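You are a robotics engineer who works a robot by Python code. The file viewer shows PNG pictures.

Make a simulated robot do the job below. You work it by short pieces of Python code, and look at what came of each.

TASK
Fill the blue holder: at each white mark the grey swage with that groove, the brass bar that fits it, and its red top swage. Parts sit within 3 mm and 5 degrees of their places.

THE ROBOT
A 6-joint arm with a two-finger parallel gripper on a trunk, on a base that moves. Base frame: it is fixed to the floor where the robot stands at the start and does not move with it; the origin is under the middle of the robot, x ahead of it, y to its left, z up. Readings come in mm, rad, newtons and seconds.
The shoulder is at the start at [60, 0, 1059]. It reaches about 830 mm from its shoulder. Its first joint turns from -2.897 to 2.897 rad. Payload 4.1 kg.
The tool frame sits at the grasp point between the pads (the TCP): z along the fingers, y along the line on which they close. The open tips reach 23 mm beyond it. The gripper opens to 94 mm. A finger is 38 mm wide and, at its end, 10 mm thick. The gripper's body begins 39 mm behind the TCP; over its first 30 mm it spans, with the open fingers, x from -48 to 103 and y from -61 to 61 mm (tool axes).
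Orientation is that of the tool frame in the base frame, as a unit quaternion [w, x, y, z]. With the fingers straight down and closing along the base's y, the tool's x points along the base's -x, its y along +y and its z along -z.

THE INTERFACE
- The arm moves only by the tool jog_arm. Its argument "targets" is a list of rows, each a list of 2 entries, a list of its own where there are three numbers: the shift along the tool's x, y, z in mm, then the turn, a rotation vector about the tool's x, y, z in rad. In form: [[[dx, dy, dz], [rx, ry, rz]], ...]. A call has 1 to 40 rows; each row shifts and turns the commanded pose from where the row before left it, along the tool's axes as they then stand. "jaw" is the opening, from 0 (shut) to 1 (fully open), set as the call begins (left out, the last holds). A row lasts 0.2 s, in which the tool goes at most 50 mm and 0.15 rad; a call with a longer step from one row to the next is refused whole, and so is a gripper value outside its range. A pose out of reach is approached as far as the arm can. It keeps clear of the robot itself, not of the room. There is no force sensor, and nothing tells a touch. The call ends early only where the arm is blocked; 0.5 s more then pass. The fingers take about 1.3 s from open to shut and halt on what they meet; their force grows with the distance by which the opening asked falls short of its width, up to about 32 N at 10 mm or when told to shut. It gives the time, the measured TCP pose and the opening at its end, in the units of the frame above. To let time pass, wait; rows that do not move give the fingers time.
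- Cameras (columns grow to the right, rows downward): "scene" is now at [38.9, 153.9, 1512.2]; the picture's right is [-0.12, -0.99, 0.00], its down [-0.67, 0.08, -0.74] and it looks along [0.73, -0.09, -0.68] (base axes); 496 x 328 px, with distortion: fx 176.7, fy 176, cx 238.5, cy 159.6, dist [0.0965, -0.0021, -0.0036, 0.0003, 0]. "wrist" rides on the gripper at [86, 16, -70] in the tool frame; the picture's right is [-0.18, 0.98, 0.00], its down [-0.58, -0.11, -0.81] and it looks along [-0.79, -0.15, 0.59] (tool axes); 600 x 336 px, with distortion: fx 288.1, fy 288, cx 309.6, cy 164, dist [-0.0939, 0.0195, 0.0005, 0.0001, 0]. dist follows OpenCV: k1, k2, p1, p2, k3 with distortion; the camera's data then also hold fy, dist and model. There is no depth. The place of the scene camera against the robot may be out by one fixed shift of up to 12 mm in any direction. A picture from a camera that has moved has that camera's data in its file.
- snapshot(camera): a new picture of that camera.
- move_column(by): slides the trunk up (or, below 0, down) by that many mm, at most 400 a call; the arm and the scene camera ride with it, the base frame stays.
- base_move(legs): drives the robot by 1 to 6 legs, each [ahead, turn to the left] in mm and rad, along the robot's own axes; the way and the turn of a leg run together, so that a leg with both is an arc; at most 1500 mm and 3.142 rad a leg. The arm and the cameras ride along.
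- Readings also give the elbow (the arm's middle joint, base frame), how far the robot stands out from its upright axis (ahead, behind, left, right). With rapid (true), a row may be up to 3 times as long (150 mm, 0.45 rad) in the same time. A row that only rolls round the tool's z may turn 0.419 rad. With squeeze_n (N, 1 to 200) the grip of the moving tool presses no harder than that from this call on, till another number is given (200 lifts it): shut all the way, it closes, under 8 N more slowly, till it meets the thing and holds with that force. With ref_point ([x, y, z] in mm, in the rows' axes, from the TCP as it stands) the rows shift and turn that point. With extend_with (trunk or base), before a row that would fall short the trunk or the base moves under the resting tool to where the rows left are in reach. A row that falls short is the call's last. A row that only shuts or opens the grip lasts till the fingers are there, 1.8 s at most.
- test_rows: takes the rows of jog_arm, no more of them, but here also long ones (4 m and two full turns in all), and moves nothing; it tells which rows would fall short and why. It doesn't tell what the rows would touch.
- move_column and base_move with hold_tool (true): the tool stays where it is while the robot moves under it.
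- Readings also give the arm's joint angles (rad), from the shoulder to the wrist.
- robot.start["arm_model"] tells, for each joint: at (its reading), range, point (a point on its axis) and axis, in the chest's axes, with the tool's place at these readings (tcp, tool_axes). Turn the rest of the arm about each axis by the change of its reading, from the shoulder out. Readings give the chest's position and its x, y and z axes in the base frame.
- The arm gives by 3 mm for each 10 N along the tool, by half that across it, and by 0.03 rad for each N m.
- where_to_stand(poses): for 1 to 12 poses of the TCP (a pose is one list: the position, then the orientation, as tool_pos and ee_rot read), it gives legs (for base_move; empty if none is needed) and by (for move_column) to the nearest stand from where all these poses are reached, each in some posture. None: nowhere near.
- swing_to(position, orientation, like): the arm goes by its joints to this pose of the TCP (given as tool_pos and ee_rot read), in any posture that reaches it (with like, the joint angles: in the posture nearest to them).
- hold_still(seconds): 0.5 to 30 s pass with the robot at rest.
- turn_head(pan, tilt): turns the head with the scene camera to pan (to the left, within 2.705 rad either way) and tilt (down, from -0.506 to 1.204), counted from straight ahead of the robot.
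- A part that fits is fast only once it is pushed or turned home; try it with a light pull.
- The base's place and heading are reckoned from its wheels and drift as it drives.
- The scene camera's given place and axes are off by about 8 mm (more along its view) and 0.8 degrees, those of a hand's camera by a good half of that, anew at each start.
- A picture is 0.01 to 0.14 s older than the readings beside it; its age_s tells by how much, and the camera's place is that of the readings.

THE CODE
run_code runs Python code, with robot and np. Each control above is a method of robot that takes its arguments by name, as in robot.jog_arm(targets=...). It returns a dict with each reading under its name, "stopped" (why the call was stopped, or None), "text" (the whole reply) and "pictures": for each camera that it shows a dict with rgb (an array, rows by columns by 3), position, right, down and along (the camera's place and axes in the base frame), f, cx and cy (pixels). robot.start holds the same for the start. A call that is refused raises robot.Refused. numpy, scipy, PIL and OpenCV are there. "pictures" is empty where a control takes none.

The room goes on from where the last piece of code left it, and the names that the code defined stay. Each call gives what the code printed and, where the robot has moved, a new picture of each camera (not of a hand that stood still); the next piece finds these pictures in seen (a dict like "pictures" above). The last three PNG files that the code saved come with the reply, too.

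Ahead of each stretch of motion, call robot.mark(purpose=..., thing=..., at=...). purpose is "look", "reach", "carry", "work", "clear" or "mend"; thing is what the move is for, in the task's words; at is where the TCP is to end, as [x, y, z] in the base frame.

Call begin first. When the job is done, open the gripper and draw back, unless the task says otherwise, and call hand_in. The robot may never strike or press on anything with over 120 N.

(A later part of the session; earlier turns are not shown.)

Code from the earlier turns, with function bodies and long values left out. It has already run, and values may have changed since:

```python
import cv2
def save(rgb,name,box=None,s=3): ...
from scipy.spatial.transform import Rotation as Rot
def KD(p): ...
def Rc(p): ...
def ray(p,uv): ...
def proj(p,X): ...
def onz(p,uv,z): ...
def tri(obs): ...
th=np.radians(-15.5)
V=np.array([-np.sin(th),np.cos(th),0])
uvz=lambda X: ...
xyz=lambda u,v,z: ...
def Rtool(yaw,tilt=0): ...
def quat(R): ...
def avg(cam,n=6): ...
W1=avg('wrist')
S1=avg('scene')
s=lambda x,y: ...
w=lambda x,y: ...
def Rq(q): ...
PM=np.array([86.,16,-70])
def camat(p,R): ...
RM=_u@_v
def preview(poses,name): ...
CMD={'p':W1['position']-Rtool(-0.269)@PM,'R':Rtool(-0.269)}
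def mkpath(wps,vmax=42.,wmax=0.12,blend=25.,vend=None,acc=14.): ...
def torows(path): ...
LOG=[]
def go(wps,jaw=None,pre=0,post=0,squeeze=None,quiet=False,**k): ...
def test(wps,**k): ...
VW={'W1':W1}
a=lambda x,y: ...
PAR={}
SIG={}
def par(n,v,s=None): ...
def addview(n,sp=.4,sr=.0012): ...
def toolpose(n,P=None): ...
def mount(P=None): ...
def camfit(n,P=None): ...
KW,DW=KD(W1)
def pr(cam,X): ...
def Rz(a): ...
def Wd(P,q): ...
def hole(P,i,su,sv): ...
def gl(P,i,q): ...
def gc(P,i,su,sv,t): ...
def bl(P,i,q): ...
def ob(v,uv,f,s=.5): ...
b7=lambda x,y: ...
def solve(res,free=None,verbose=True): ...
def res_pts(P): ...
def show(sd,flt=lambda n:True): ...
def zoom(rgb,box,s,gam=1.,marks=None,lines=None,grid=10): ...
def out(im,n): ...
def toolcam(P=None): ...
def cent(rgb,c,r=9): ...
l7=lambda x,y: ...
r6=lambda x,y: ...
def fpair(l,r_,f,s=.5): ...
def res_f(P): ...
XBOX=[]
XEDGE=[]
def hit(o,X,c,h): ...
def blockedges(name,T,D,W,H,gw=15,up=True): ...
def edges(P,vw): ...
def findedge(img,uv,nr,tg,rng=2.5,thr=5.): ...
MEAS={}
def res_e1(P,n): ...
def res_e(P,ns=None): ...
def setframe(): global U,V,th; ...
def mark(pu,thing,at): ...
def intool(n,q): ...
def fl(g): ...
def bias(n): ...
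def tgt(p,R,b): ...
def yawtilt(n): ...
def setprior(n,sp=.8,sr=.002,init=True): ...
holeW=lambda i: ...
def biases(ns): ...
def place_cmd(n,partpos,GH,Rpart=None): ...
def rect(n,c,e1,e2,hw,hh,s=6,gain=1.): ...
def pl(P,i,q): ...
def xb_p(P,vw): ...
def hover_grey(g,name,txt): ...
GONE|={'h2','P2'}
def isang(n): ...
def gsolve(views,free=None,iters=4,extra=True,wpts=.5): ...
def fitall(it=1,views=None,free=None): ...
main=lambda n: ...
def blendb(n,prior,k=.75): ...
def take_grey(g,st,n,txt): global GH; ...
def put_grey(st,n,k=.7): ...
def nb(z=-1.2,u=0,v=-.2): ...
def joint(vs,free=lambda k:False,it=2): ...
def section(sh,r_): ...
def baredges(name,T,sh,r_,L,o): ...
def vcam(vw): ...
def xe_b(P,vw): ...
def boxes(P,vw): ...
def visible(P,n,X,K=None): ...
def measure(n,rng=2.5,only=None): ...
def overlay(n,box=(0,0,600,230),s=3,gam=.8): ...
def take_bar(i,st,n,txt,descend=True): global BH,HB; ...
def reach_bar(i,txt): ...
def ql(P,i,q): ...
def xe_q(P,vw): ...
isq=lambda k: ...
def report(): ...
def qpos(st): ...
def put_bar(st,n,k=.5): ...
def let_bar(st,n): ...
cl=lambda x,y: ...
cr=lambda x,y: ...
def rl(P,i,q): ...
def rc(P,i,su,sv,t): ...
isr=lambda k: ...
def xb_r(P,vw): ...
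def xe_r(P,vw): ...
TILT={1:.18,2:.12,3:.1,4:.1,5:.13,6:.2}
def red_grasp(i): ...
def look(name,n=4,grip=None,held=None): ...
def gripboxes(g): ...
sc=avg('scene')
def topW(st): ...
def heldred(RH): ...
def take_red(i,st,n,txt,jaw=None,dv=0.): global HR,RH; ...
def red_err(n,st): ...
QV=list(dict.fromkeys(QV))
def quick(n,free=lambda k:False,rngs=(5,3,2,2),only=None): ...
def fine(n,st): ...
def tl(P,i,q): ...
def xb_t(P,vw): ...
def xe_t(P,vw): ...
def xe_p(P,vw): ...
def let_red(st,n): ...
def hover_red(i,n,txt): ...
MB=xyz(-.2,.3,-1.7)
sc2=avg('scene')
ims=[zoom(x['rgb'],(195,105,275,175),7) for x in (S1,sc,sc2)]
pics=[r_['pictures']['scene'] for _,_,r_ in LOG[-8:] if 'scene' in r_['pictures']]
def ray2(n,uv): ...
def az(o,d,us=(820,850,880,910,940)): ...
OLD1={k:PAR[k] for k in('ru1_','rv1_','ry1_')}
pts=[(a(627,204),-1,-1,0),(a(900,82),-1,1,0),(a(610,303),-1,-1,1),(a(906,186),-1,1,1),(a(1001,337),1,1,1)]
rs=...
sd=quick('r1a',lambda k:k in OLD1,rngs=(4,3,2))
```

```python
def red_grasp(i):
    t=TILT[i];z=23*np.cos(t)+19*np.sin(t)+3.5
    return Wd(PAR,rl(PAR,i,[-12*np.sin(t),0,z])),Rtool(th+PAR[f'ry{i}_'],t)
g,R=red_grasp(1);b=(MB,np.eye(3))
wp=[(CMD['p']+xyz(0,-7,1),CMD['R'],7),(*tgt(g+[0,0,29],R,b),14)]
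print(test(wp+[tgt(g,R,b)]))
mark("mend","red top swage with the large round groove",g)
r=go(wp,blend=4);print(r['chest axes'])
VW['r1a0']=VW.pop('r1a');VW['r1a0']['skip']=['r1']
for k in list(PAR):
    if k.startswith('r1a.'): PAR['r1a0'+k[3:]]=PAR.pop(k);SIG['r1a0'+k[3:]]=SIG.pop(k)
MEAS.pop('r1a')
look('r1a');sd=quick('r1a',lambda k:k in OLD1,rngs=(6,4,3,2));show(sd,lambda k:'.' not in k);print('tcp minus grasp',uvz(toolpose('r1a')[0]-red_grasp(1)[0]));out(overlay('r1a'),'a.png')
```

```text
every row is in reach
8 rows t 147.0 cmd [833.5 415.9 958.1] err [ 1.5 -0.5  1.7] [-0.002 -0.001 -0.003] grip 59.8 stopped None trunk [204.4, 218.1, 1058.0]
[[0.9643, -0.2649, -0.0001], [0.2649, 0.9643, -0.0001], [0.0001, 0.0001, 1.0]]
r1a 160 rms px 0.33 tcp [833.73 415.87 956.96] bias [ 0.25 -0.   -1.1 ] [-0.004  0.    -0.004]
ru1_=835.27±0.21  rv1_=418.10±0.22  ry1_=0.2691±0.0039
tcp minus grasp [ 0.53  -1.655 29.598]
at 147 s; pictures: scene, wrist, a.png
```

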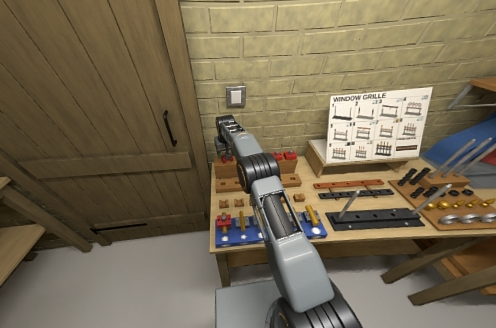

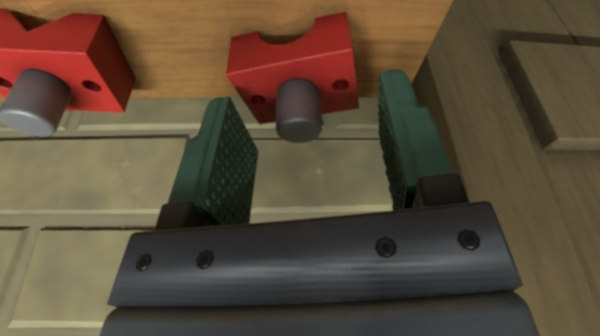

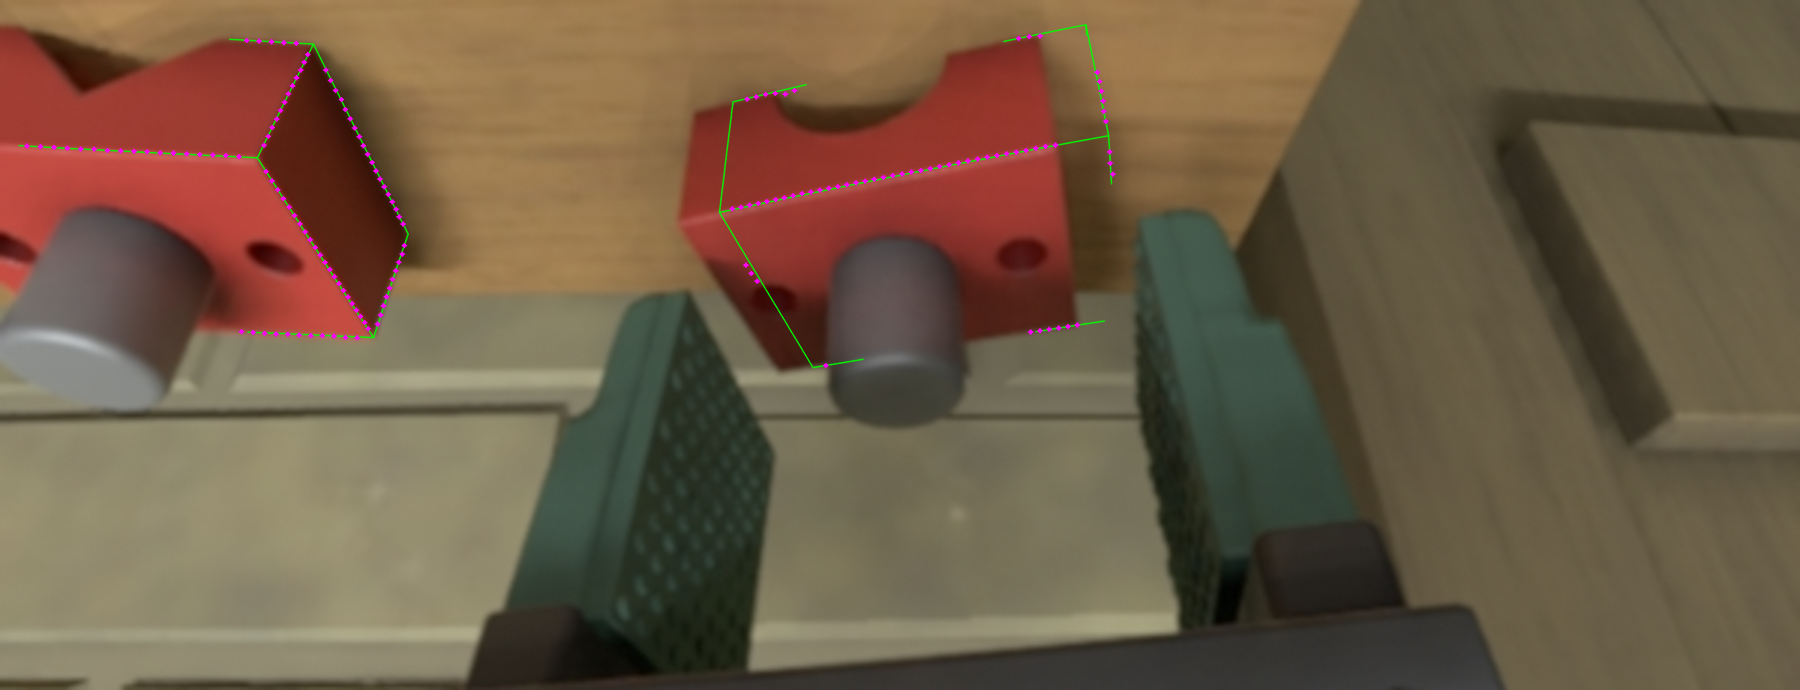

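```python
def refit_red(n,i,pts):
    ks=(f'ru{i}_',f'rv{i}_',f'ry{i}_')
    for k in ks: SIG[k]=(PAR[k],.5 if k[1]=='y' else 30)
    solve(lambda P:np.concatenate([(pr(camfit(n,P),Wd(P,rc(P,i,su,sv,t)))-np.array(q))/.6 for q,su,sv,t in pts]),lambda k:k in ks)
    sd=quick(n,lambda k:k in ks,rngs=(3,2,2));show(sd,lambda k:'.' not in k)
refit_red('r1a',1,[(a(694,114),-1,-1,0),(a(1038,39),-1,1,0),(a(680,223),-1,-1,1),(a(1058,148),-1,1,1),(a(1077,325),1,1,1),(a(780,371),1,-1,1)])
print('tcp minus grasp',uvz(toolpose('r1a')[0]-red_grasp(1)[0]),intool('r1a',rl(PAR,1,[0,0,0])))
p=avg('wrist');print('change',np.abs(p['rgb']-VW['r1a']['rgb'])[10:140,220:370].mean())
out(overlay('r1a'),'a.png')
```

```text
r1a 228 rms px 0.22 tcp [833.55 416.08 957.25] bias [ 0.07  0.2  -0.81] [-0.004  0.    -0.004]
ru1_=837.10±0.19  rv1_=411.93±0.14  ry1_=0.2697±0.0028
tcp minus grasp [-1.478  4.722 29.887] [ 8.135 -4.646 58.928]
change 2.1423689458689457
at 147 s; pictures: a.png
```

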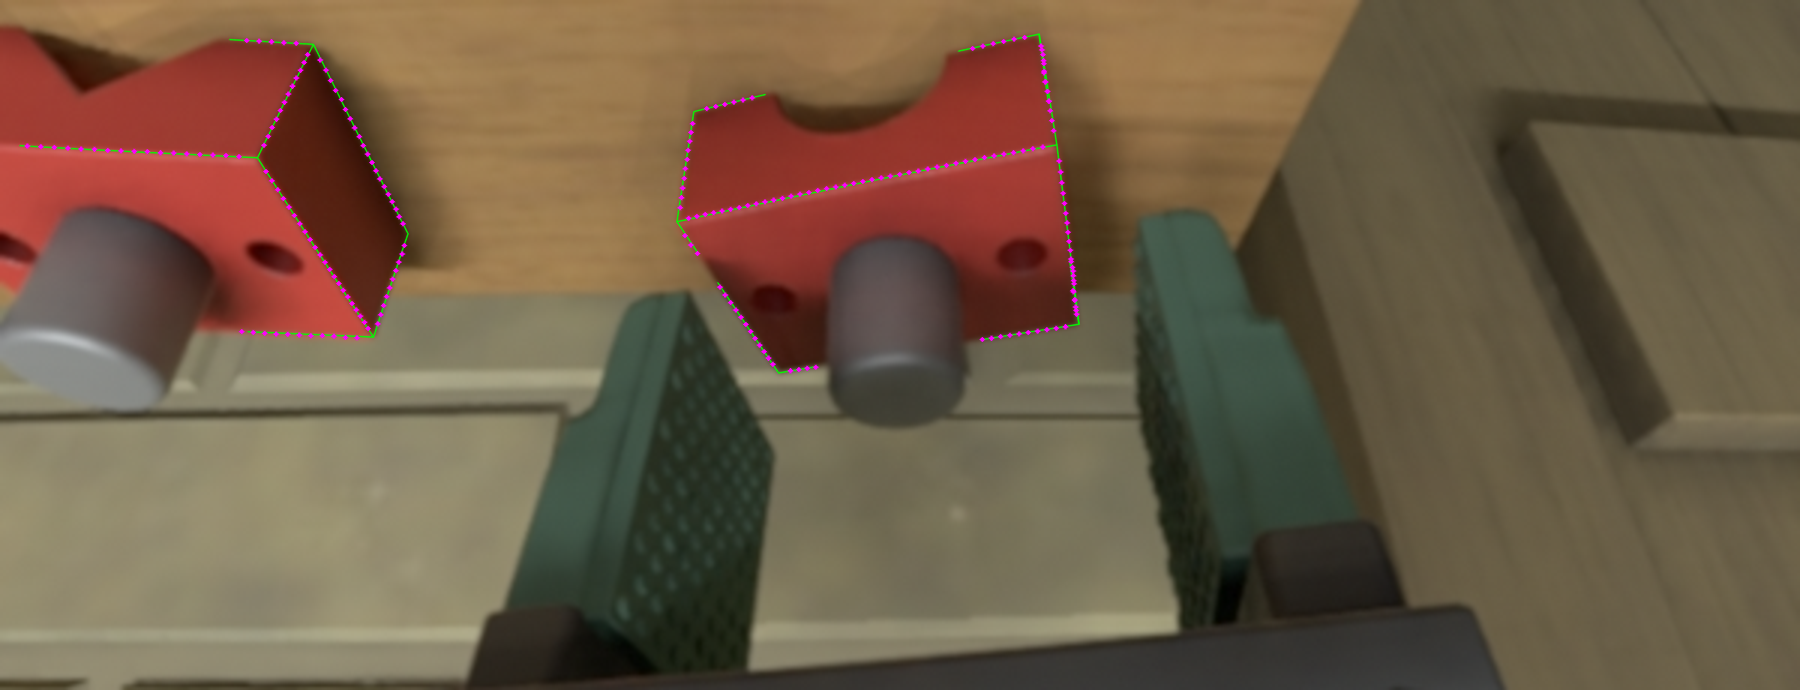

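```python
mark("reach","red top swage with the large round groove",red_grasp(1)[0])
MB=xyz(0,.2,-1.5)
_go=go
if take_red(1,6,'r1',"red top swage with the large round groove",jaw=68/94.1): fine('r1d',6)
```

```text
5 rows t 148.6 cmd [835.  411.2 928.4] err [1.3 0.7 1.1] [ 0.001 -0.003  0.002] grip 67.7 stopped None trunk [204.3, 218.1, 1058.0]
r1b 224 rms px 0.68 tcp [834.54 411.54 927.74] bias [-0.44  0.38 -0.68] [ 0.001 -0.004  0.001]
tcp minus grasp [-0.489  0.182  0.377]
1 rows t 149.8 cmd [835.  411.2 928.4] err [1.3 0.8 1. ] [ 0.001 -0.003  0.002] grip 53.6 stopped None trunk [204.2, 218.1, 1058.0]
r1c 168 rms px 0.69 tcp [834.82 411.35 927.55] bias [-0.17  0.2  -0.87] [ 0.002 -0.005  0.001]
RH [ 2.987 -0.213 29.674] before [ 2.962 -0.376 29.87 ] [ 0.005 -2.956 -0.005]
18 rows t 153.9 cmd [512.5  85.3 908. ] err [ 0.3 -2.4 -0.2] [-0.001 -0.001  0.002] grip 53.6 stopped None trunk [204.4, 217.9, 1058.0]
r1d 242 rms px 0.71 tcp [512.05  85.19 906.4 ] bias [-0.48 -0.1  -1.57] [-0.002 -0.004  0.003]
red minus place [-0.206 -0.464 20.528] [-0.003 -0.002  0.007]
red minus place [-0.274 -0.688 20.528] [-0.003 -0.002 -0.002]
at 154 s; pictures: scene, wrist, a.png, b.png
```

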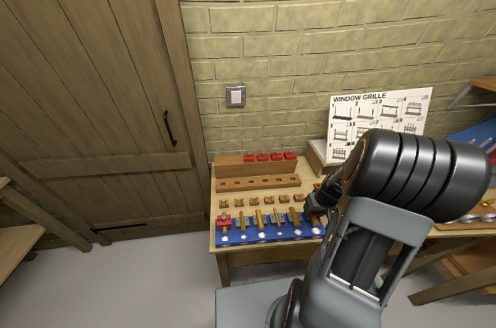

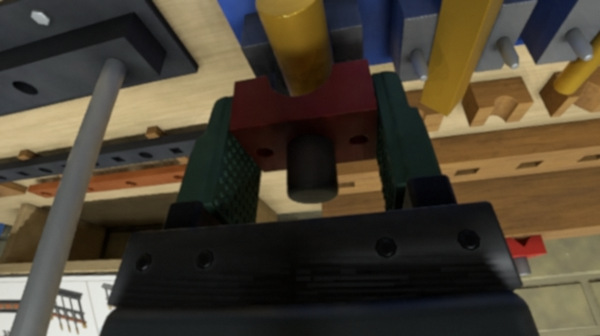

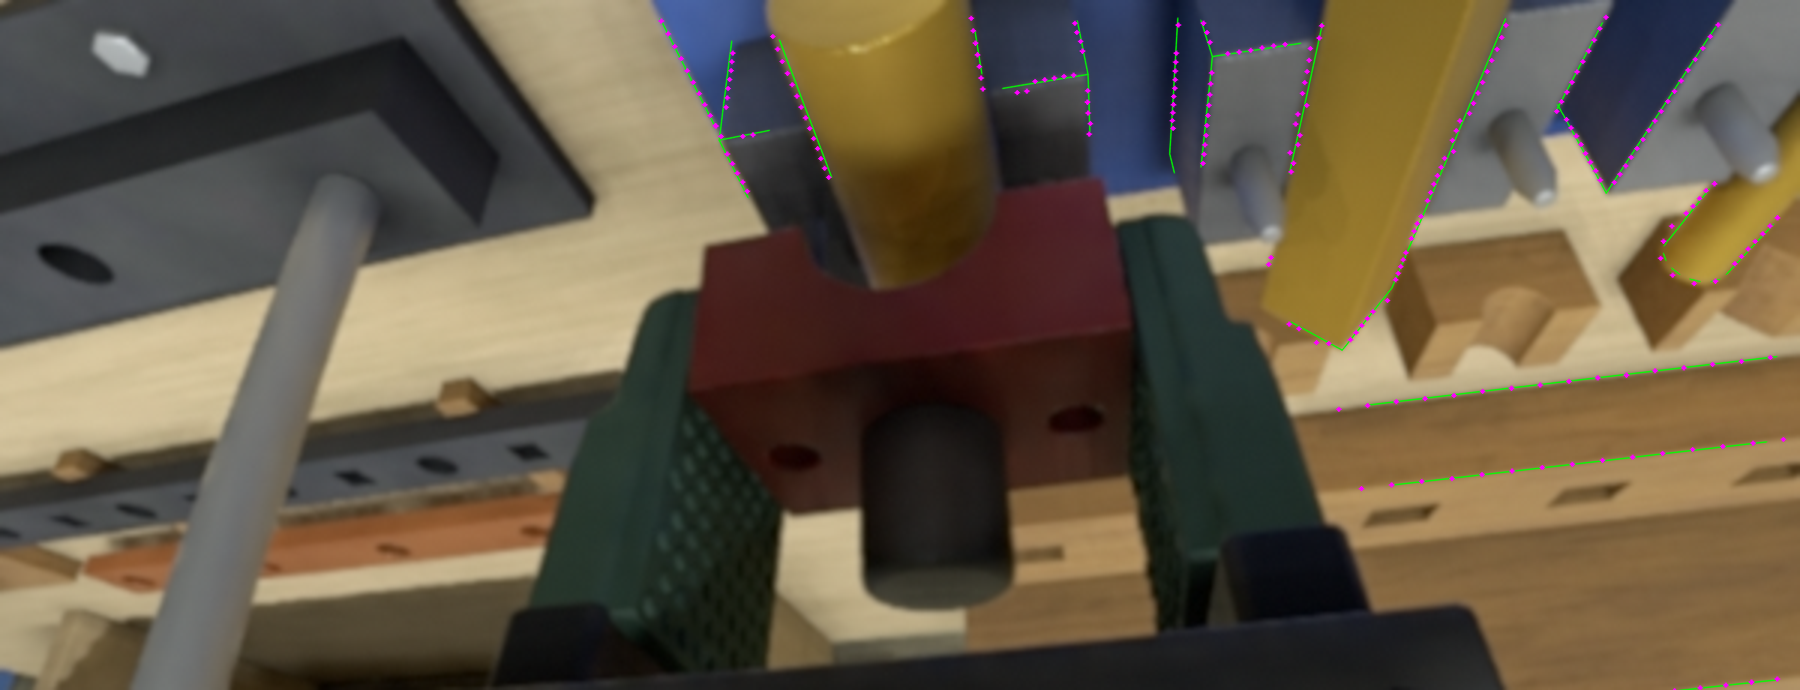

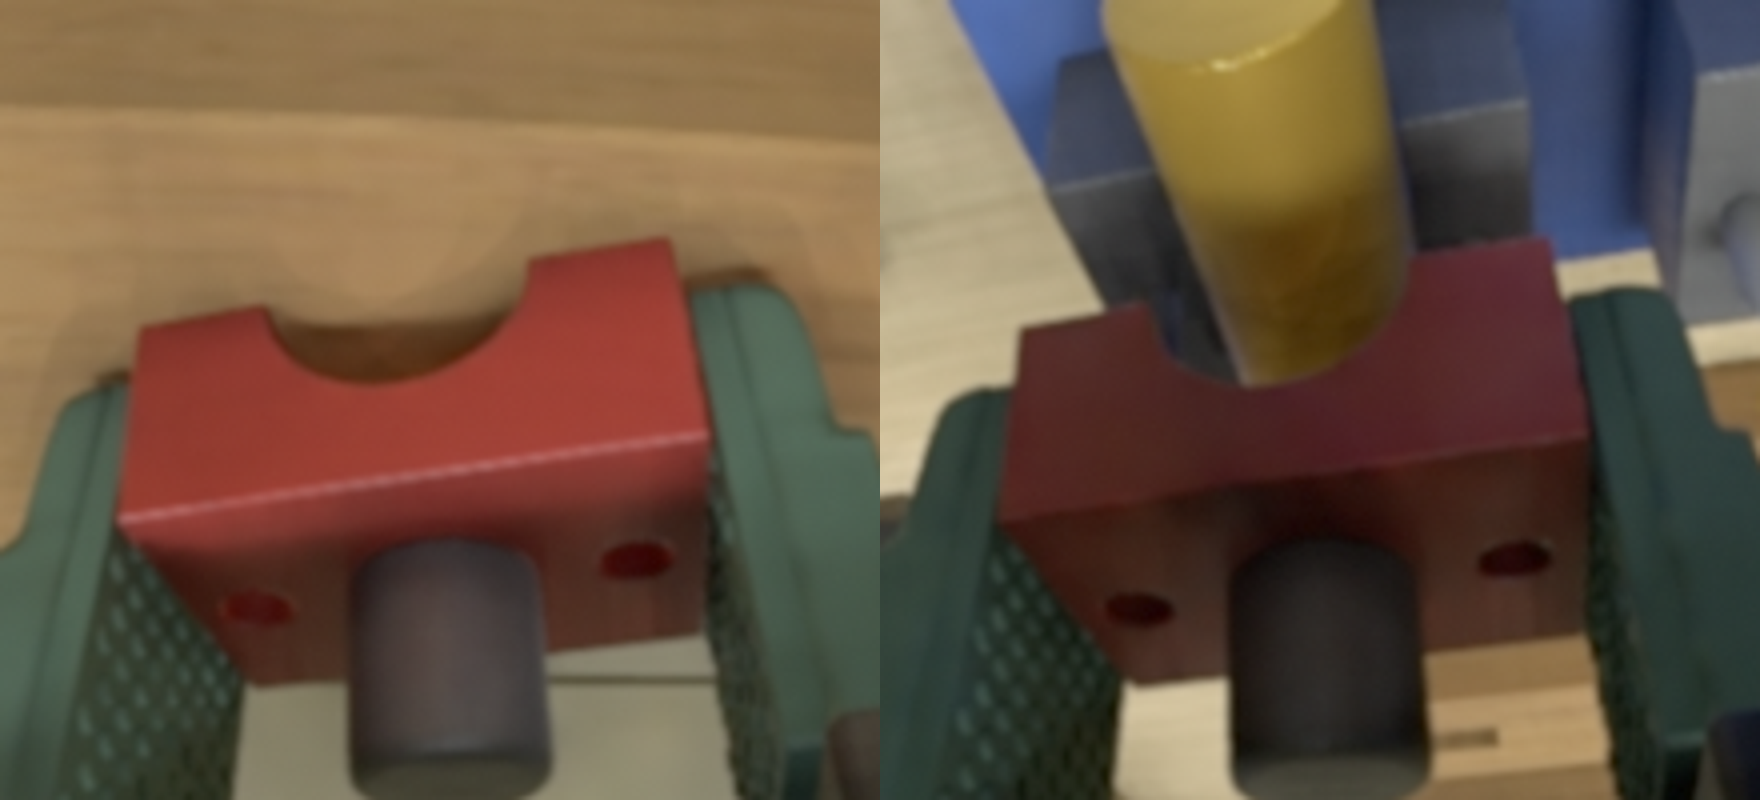

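```python
def put_red(st,n,k=.7):
    e=.5*(red_err(n+'d',st)+fine(n+'d',st));z=e[2];e[2]=0
    p0=CMD['p']-k*e;R0=CMD['R'].copy()
    go([(p0+[0,0,-2.5],R0,4),(p0+[0,0,-10],R0,4.5),(p0+[0,0,-z+.2],R0,7)],blend=1)
    look(n+'e',held=HR);quick(n+'e');e=uvz(red_err(n+'e',st))
    out(np.hstack([zoom(VW[n+k]['rgb'],(200,0,420,200),4,.7) for k in 'ce']),'b.png');return e[2]<2.2
def hover_red(i,n,txt):
    g,R=red_grasp(i);mark("reach",txt,g);p0=CMD['p'].copy();R0=CMD['R'].copy();b=(MB,np.eye(3))
    go([(p0+[0,0,26],R0,20),(p0+[0,0,62],R0),(*tgt(g+xyz(-26,0,46),R,b),42)],blend=24)
    look(n+'a');quick(n+'a');sd=quick(n+'a',lambda k:k in(f'ru{i}_',f'rv{i}_',f'ry{i}_'),rngs=(3,2));show(sd,lambda k:'.' not in k);print('tcp minus grasp',uvz(toolpose(n+'a')[0]-red_grasp(i)[0]));out(overlay(n+'a'),'a.png')
for i in (3,4,5,6):
    for k,s_ in(('ru',.5),('rv',.5),('ry',.01)): SIG[f'{k}{i}_']=(PAR[f'{k}{i}_'],s_)
if put_red(6,'r1'):
    let_red(6,'r1');hover_red(6,'r6',"red top swage with the small round groove")
```

```text
red minus place [-0.206 -0.464 20.528] [-0.003 -0.002  0.007]
red minus place [-0.274 -0.688 20.528] [-0.003 -0.002 -0.002]
4 rows t 154.9 cmd [512.7  85.7 887.6] err [ 0.3 -0.9  0.2] [-0.001 -0.001  0.002] grip 53.6 stopped None trunk [204.4, 217.8, 1058.0]
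r1e 245 rms px 0.59 tcp [512.56  86.15 886.86] bias [-0.14  0.45 -0.77] [-0.004 -0.004  0.   ]
red minus place [0.322 0.44  0.996] [-0.004 -0.002  0.005]
r1f 366 rms px 0.65 tcp [512.81  85.96 886.86] bias [ 0.11  0.26 -0.77] [-0.005 -0.005  0.001]
red - grey top [0.51 0.3  0.8 ] -0.0027
12 rows t 158.6 cmd [796.5  85.6 975.1] err [-0.3 -1.3  0.8] [-0.003  0.003  0.   ] grip 59.9 stopped None trunk [204.2, 218.0, 1058.0]
r6a 244 rms px 0.6 tcp [795.71  84.62 973.41] bias [-0.79 -0.96 -1.74] [-0.005  0.003 -0.004]
r6a 244 rms px 0.61 tcp [795.44  84.36 973.63] bias [-1.06 -1.21 -1.52] [-0.005  0.003 -0.004]
ru6_=824.74±0.14  rv6_=85.44±0.12  ry6_=-0.004859±0.0033
tcp minus grasp [-26.92   -1.085  45.978]
at 159 s; pictures: scene, wrist, b.png, c.png, a.png
```

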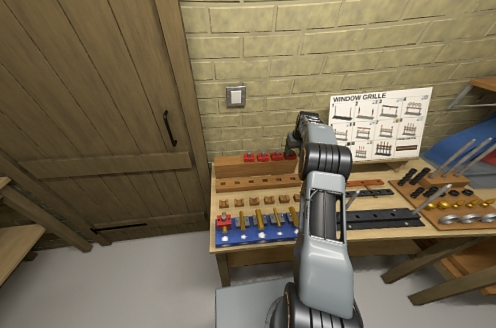

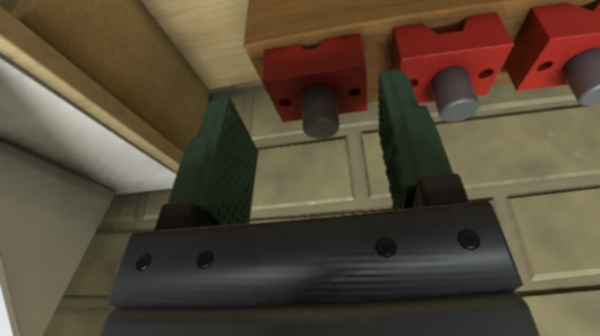

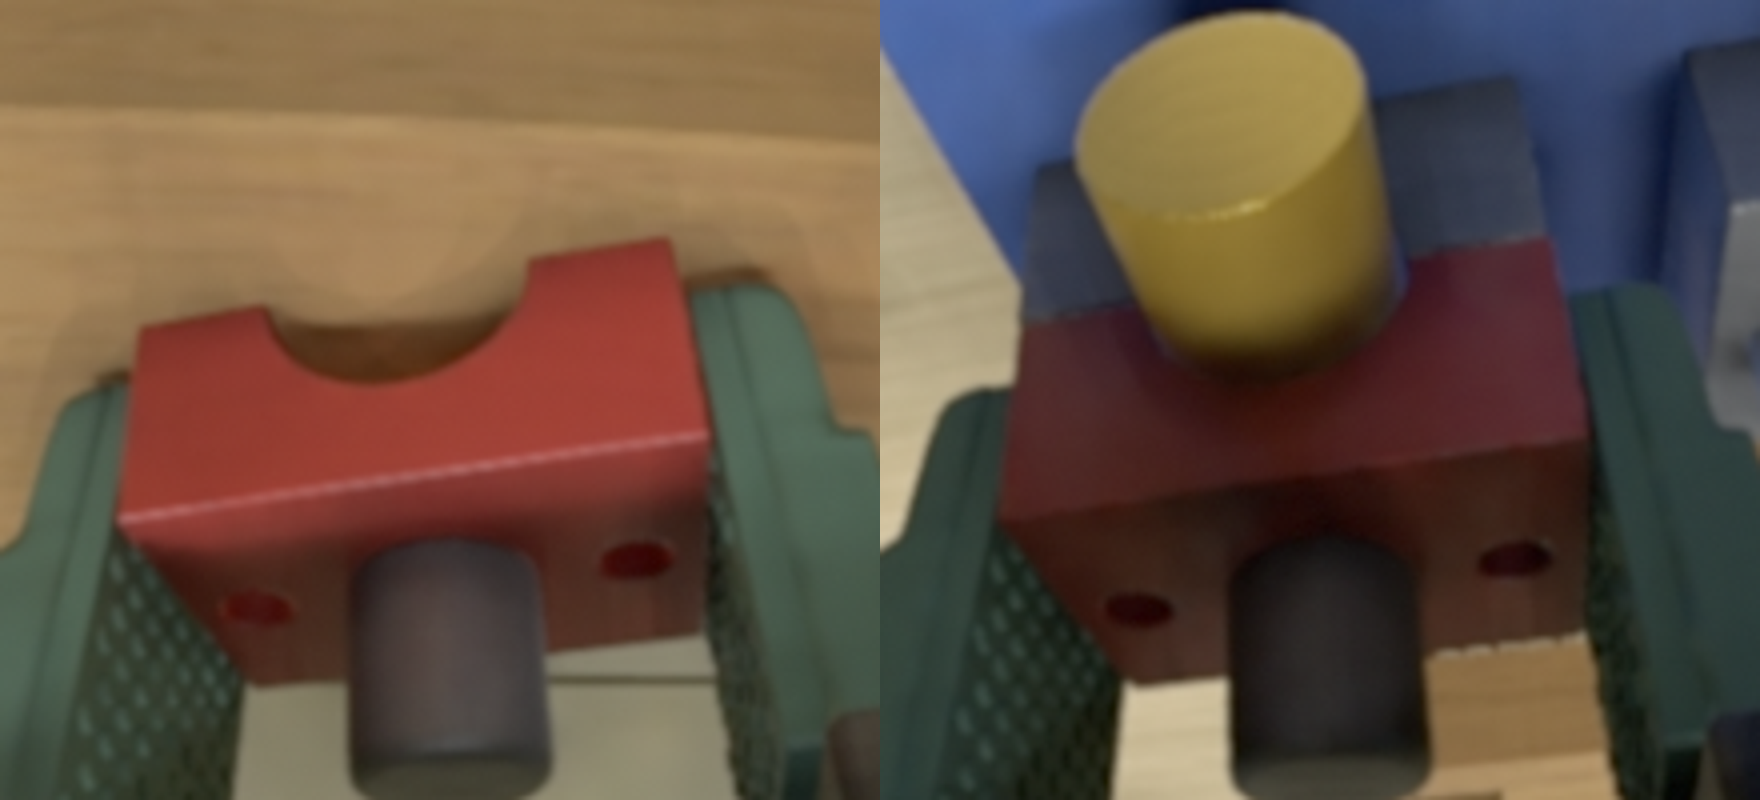

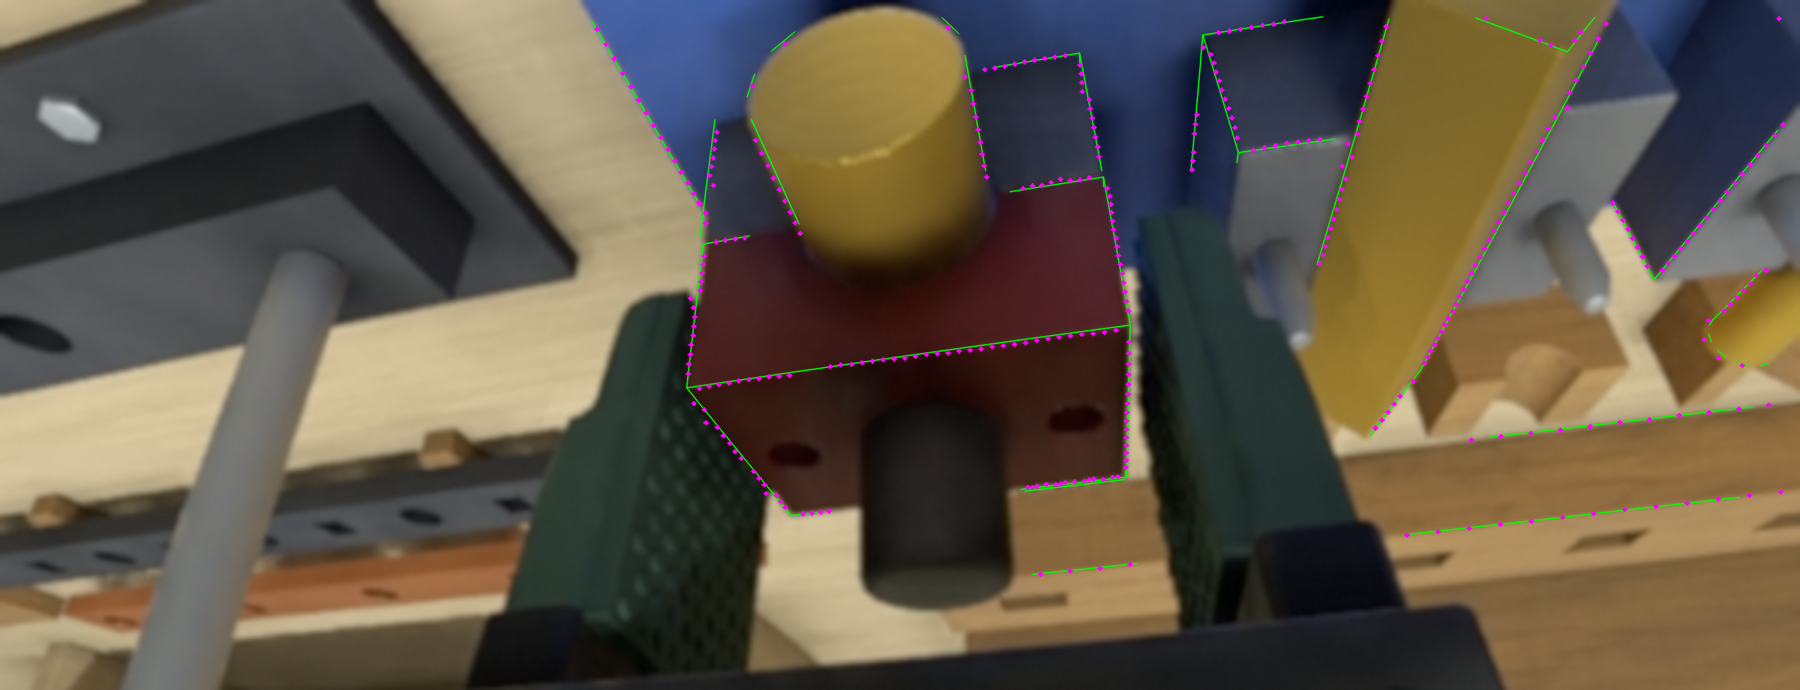

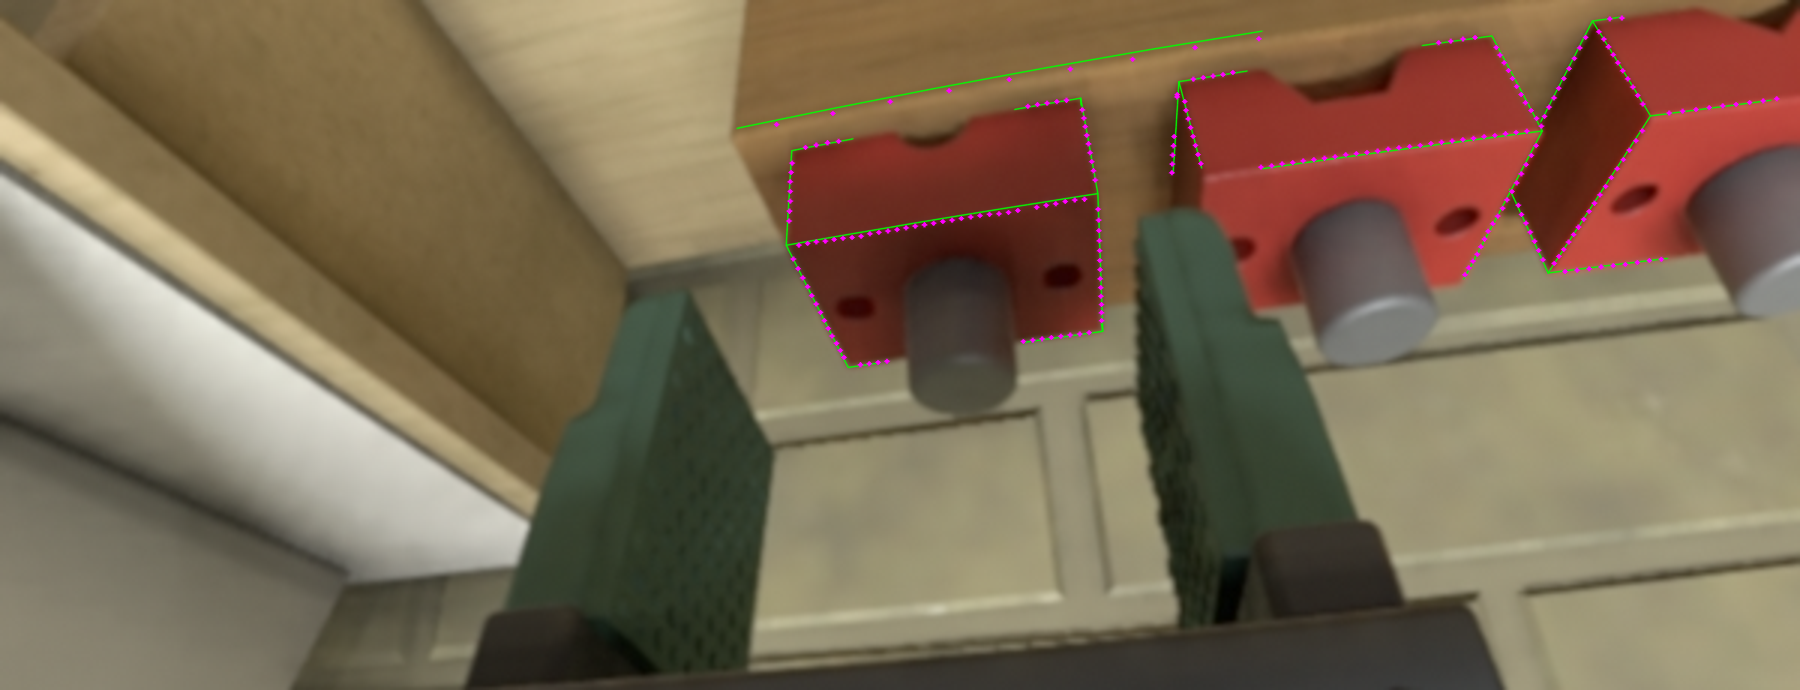

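```python
X,e=tri([(S1,(326.5,163)),(W1,(285,136))]);print('sign corner',uvz(X),e)
print([ (z,(lambda o,d:(o+d*(z-o[2])/d[2]).round(0))(*ray2('r6a',a(625,270)))) for z in (799,)])
import inspect
def take_red(i,st,n,txt,jaw=None,dv=0.):
    global RH,HR
    g,R=red_grasp(i);g=g+dv*V;b=bias(n+'a');b=(.65*b[0]+.35*MB,Rot.from_rotvec(.6*Rot.from_matrix(b[1]).as_rotvec()).as_matrix())
    go([(*tgt(g+[0,0,30],R,b),16),(*tgt(g,R,b),11)],blend=8,jaw=jaw)
    look(n+'b');quick(n+'b');e=uvz(toolpose(n+'b')[0]-red_grasp(i)[0]);print('tcp minus grasp',e)
    if abs(e[1])>2 or abs(e[2])>3 or np.sqrt(np.mean(res_e1(PAR,n+'b')**2))>.95: out(overlay(n+'b'),'a.png');return False
    return take_red2(i,st,n,txt)
def take_red2(i,st,n,txt):
    global RH,HR
    r=go([],jaw=0,pre=1)
    keep={k:PAR[k] for k in(f'ru{i}_',f'rv{i}_',f'ry{i}_')}
    look(n+'c')
    for j,k in enumerate('xyz'):
        pb,Rb=toolpose(n+'b');vw=VW[n+'c'];Rt=Rc(vw)@RM.T;pt=vw['position']-Rt@PM
        dp=pb-pt;dr=Rot.from_matrix(Rb@Rt.T).as_rotvec()
        PAR[f'{n}c.p{k}']=dp[j];SIG[f'{n}c.p{k}']=(dp[j],.4);PAR[f'{n}c.r{k}']=dr[j];SIG[f'{n}c.r{k}']=(dr[j],.002)
    quick(n+'c',lambda k:k in(f'ru{i}_',),rngs=(3,2))
    pt,Rt=toolpose(n+'c');RH=(Rt.T@(Wd(PAR,rl(PAR,i,[0,0,0]))-pt),Rt.T@Rz(th+PAR[f'ry{i}_']));print('RH',RH[0],'before',intool(n+'b',np.array([keep[f'ru{i}_'],keep[f'rv{i}_'],PAR['rz']])))
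    PAR.update(keep);RH[0][1]=-.28
    yv=RH[1][:,1];RH=(RH[0],Rot.align_vectors([[0,1,0]],[yv])[0].as_matrix()@RH[1]);HR=heldred(RH)
    if not 51<r['grip_width']<56: return False
    h=topW(st);Rt=Rz(th+PAR[f'py{st}_']*.5)@RH[1].T;o=-Rt@RH[0];mark("carry",txt,h+o)
    p0=CMD['p'].copy();R0=CMD['R'].copy();b=bias(n+'b');b=(.4*b[0]+.6*MB,Rot.from_rotvec(.5*Rot.from_matrix(b[1]).as_rotvec()).as_matrix())
    go([(p0+[0,0,30],R0,18),(p0+xyz(-75,0,36),R0),tgt(h+o+[0,0,64],Rt,b),(*tgt(h+o+[0,0,21],Rt,b),18)],blend=20)
    GONE.add(f'r{i}');look(n+'d',held=HR);quick(n+'d');QV.append(n+'d')
    red_err(n+'d',st);fine(n+'d',st)
    out(overlay(n+'d'),'a.png')
    out(np.hstack([zoom(VW[n+k]['rgb'],(200,0,420,200),4,.7) for k in 'cd']),'b.png');return True
if uvz(X)[1]<-5: take_red(6,4,'r6',"red top swage with the small round groove")
```

```text
sign corner [768.231 -63.484 900.197] [3.9, 3.9]
[(799, array([930., -58., 799.]))]
6 rows t 160.1 cmd [823.   86.2 929.2] err [0.3 0.2 0.6] [ 0.002  0.004 -0.004] grip 59.9 stopped None trunk [204.3, 218.1, 1058.0]
r6b 246 rms px 0.82 tcp [822.83  85.7  927.34] bias [-0.22 -0.47 -1.82] [ 0.003  0.001 -0.008]
tcp minus grasp [ 0.471  0.248 -0.308]
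1 rows t 161.2 cmd [823.   86.2 929.2] err [ 1.6 -0.6  0.6] [ 0.002  0.002 -0.004] grip 53.8 stopped None trunk [204.2, 218.0, 1058.0]
r6c 212 rms px 0.85 tcp [822.81  85.43 928.01] bias [-0.24 -0.74 -1.15] [ 0.004 -0.001 -0.009]
RH [ 4.205 -0.175 29.944] before [ 4.023 -0.414 29.294]
15 rows t 164.7 cmd [513.8 228.1 909. ] err [-0.3 -0.6  1. ] [ 0.004 -0.001 -0.001] grip 53.8 stopped None trunk [204.4, 218.0, 1058.0]
r6d 465 rms px 0.75 tcp [513.42 228.33 908.79] bias [-0.35  0.27 -0.17] [ 0.005 -0.004  0.001]
red minus place [-0.119  0.444 22.468] [ 0.003 -0.005  0.006]
red minus place [-0.607  0.45  22.468] [ 0.003 -0.005  0.024]
at 165 s; pictures: scene, wrist, a.png, b.png
```

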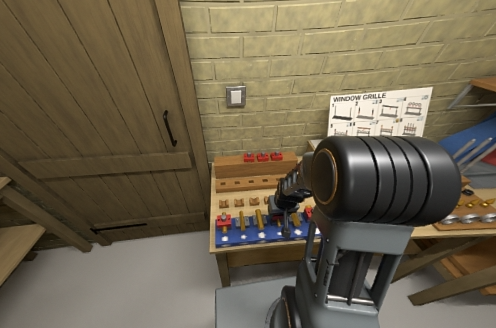

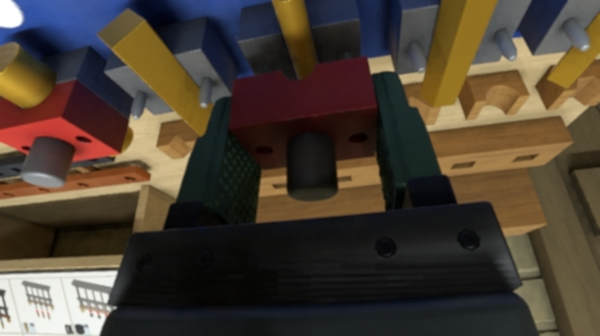

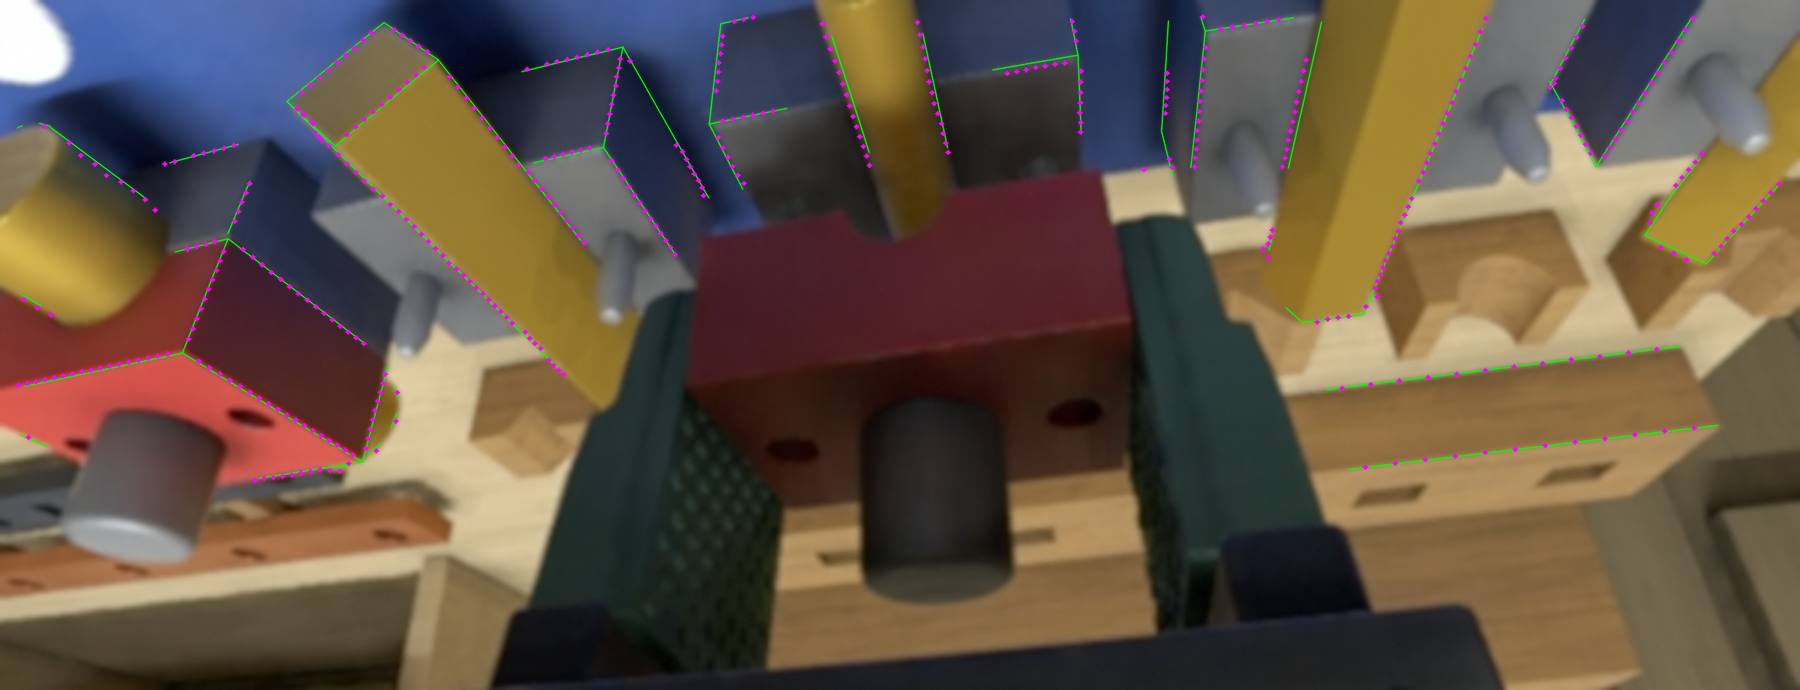

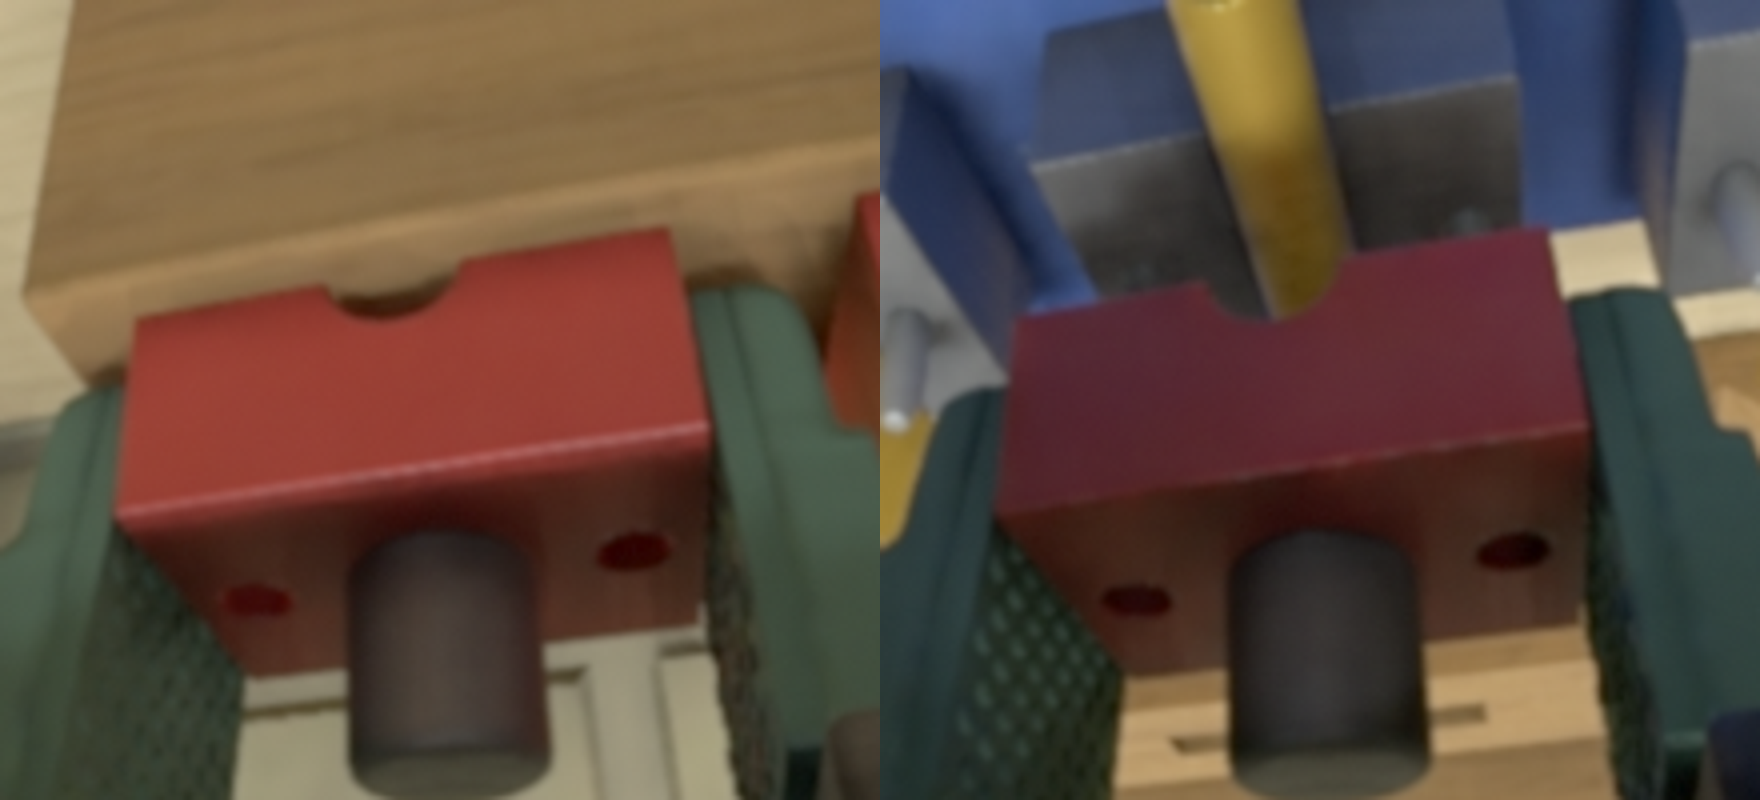

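```python
if put_red(4,'r6'):
    let_red(4,'r6');hover_red(4,'r4',"red top swage with the small V groove")
```

```text
red minus place [-0.119  0.444 22.468] [ 0.003 -0.005  0.006]
red minus place [-0.607  0.45  22.468] [ 0.003 -0.005  0.024]
5 rows t 166.2 cmd [514.  227.7 886.7] err [ 1.  -1.5  1.6] [-0.002  0.     0.001] grip 53.8 stopped None trunk [204.2, 218.1, 1058.1]
r6e 448 rms px 0.69 tcp [513.44 228.39 887.43] bias [-0.57  0.64  0.73] [-0.003 -0.001 -0.001]
red minus place [-0.194  0.269  1.097] [-0.004 -0.001  0.005]
r6f 558 rms px 0.65 tcp [513.57 228.51 886.34] bias [-0.45  0.76 -0.36] [-0.002 -0.001 -0.   ]
red - grey top [-0.07  0.21  0.76] -0.0043
12 rows t 169.7 cmd [798.  227.2 973.6] err [-0.8  0.1 -0.4] [-0.003  0.    -0.003] grip 59.9 stopped None trunk [204.3, 218.0, 1058.0]
r4a 238 rms px 0.78 tcp [795.98 227.48 972.45] bias [-1.98  0.31 -1.16] [ 0.     0.003 -0.   ]
r4a 239 rms px 0.76 tcp [796.05 227.88 972.41] bias [-1.91  0.71 -1.2 ] [-0.002  0.003 -0.002]
ru4_=825.25±0.09  rv4_=227.78±0.09  ry4_=-0.002653±0.0033
tcp minus grasp [-28.01    0.095  46.296]
at 170 s; pictures: scene, wrist, b.png, c.png, a.png
```

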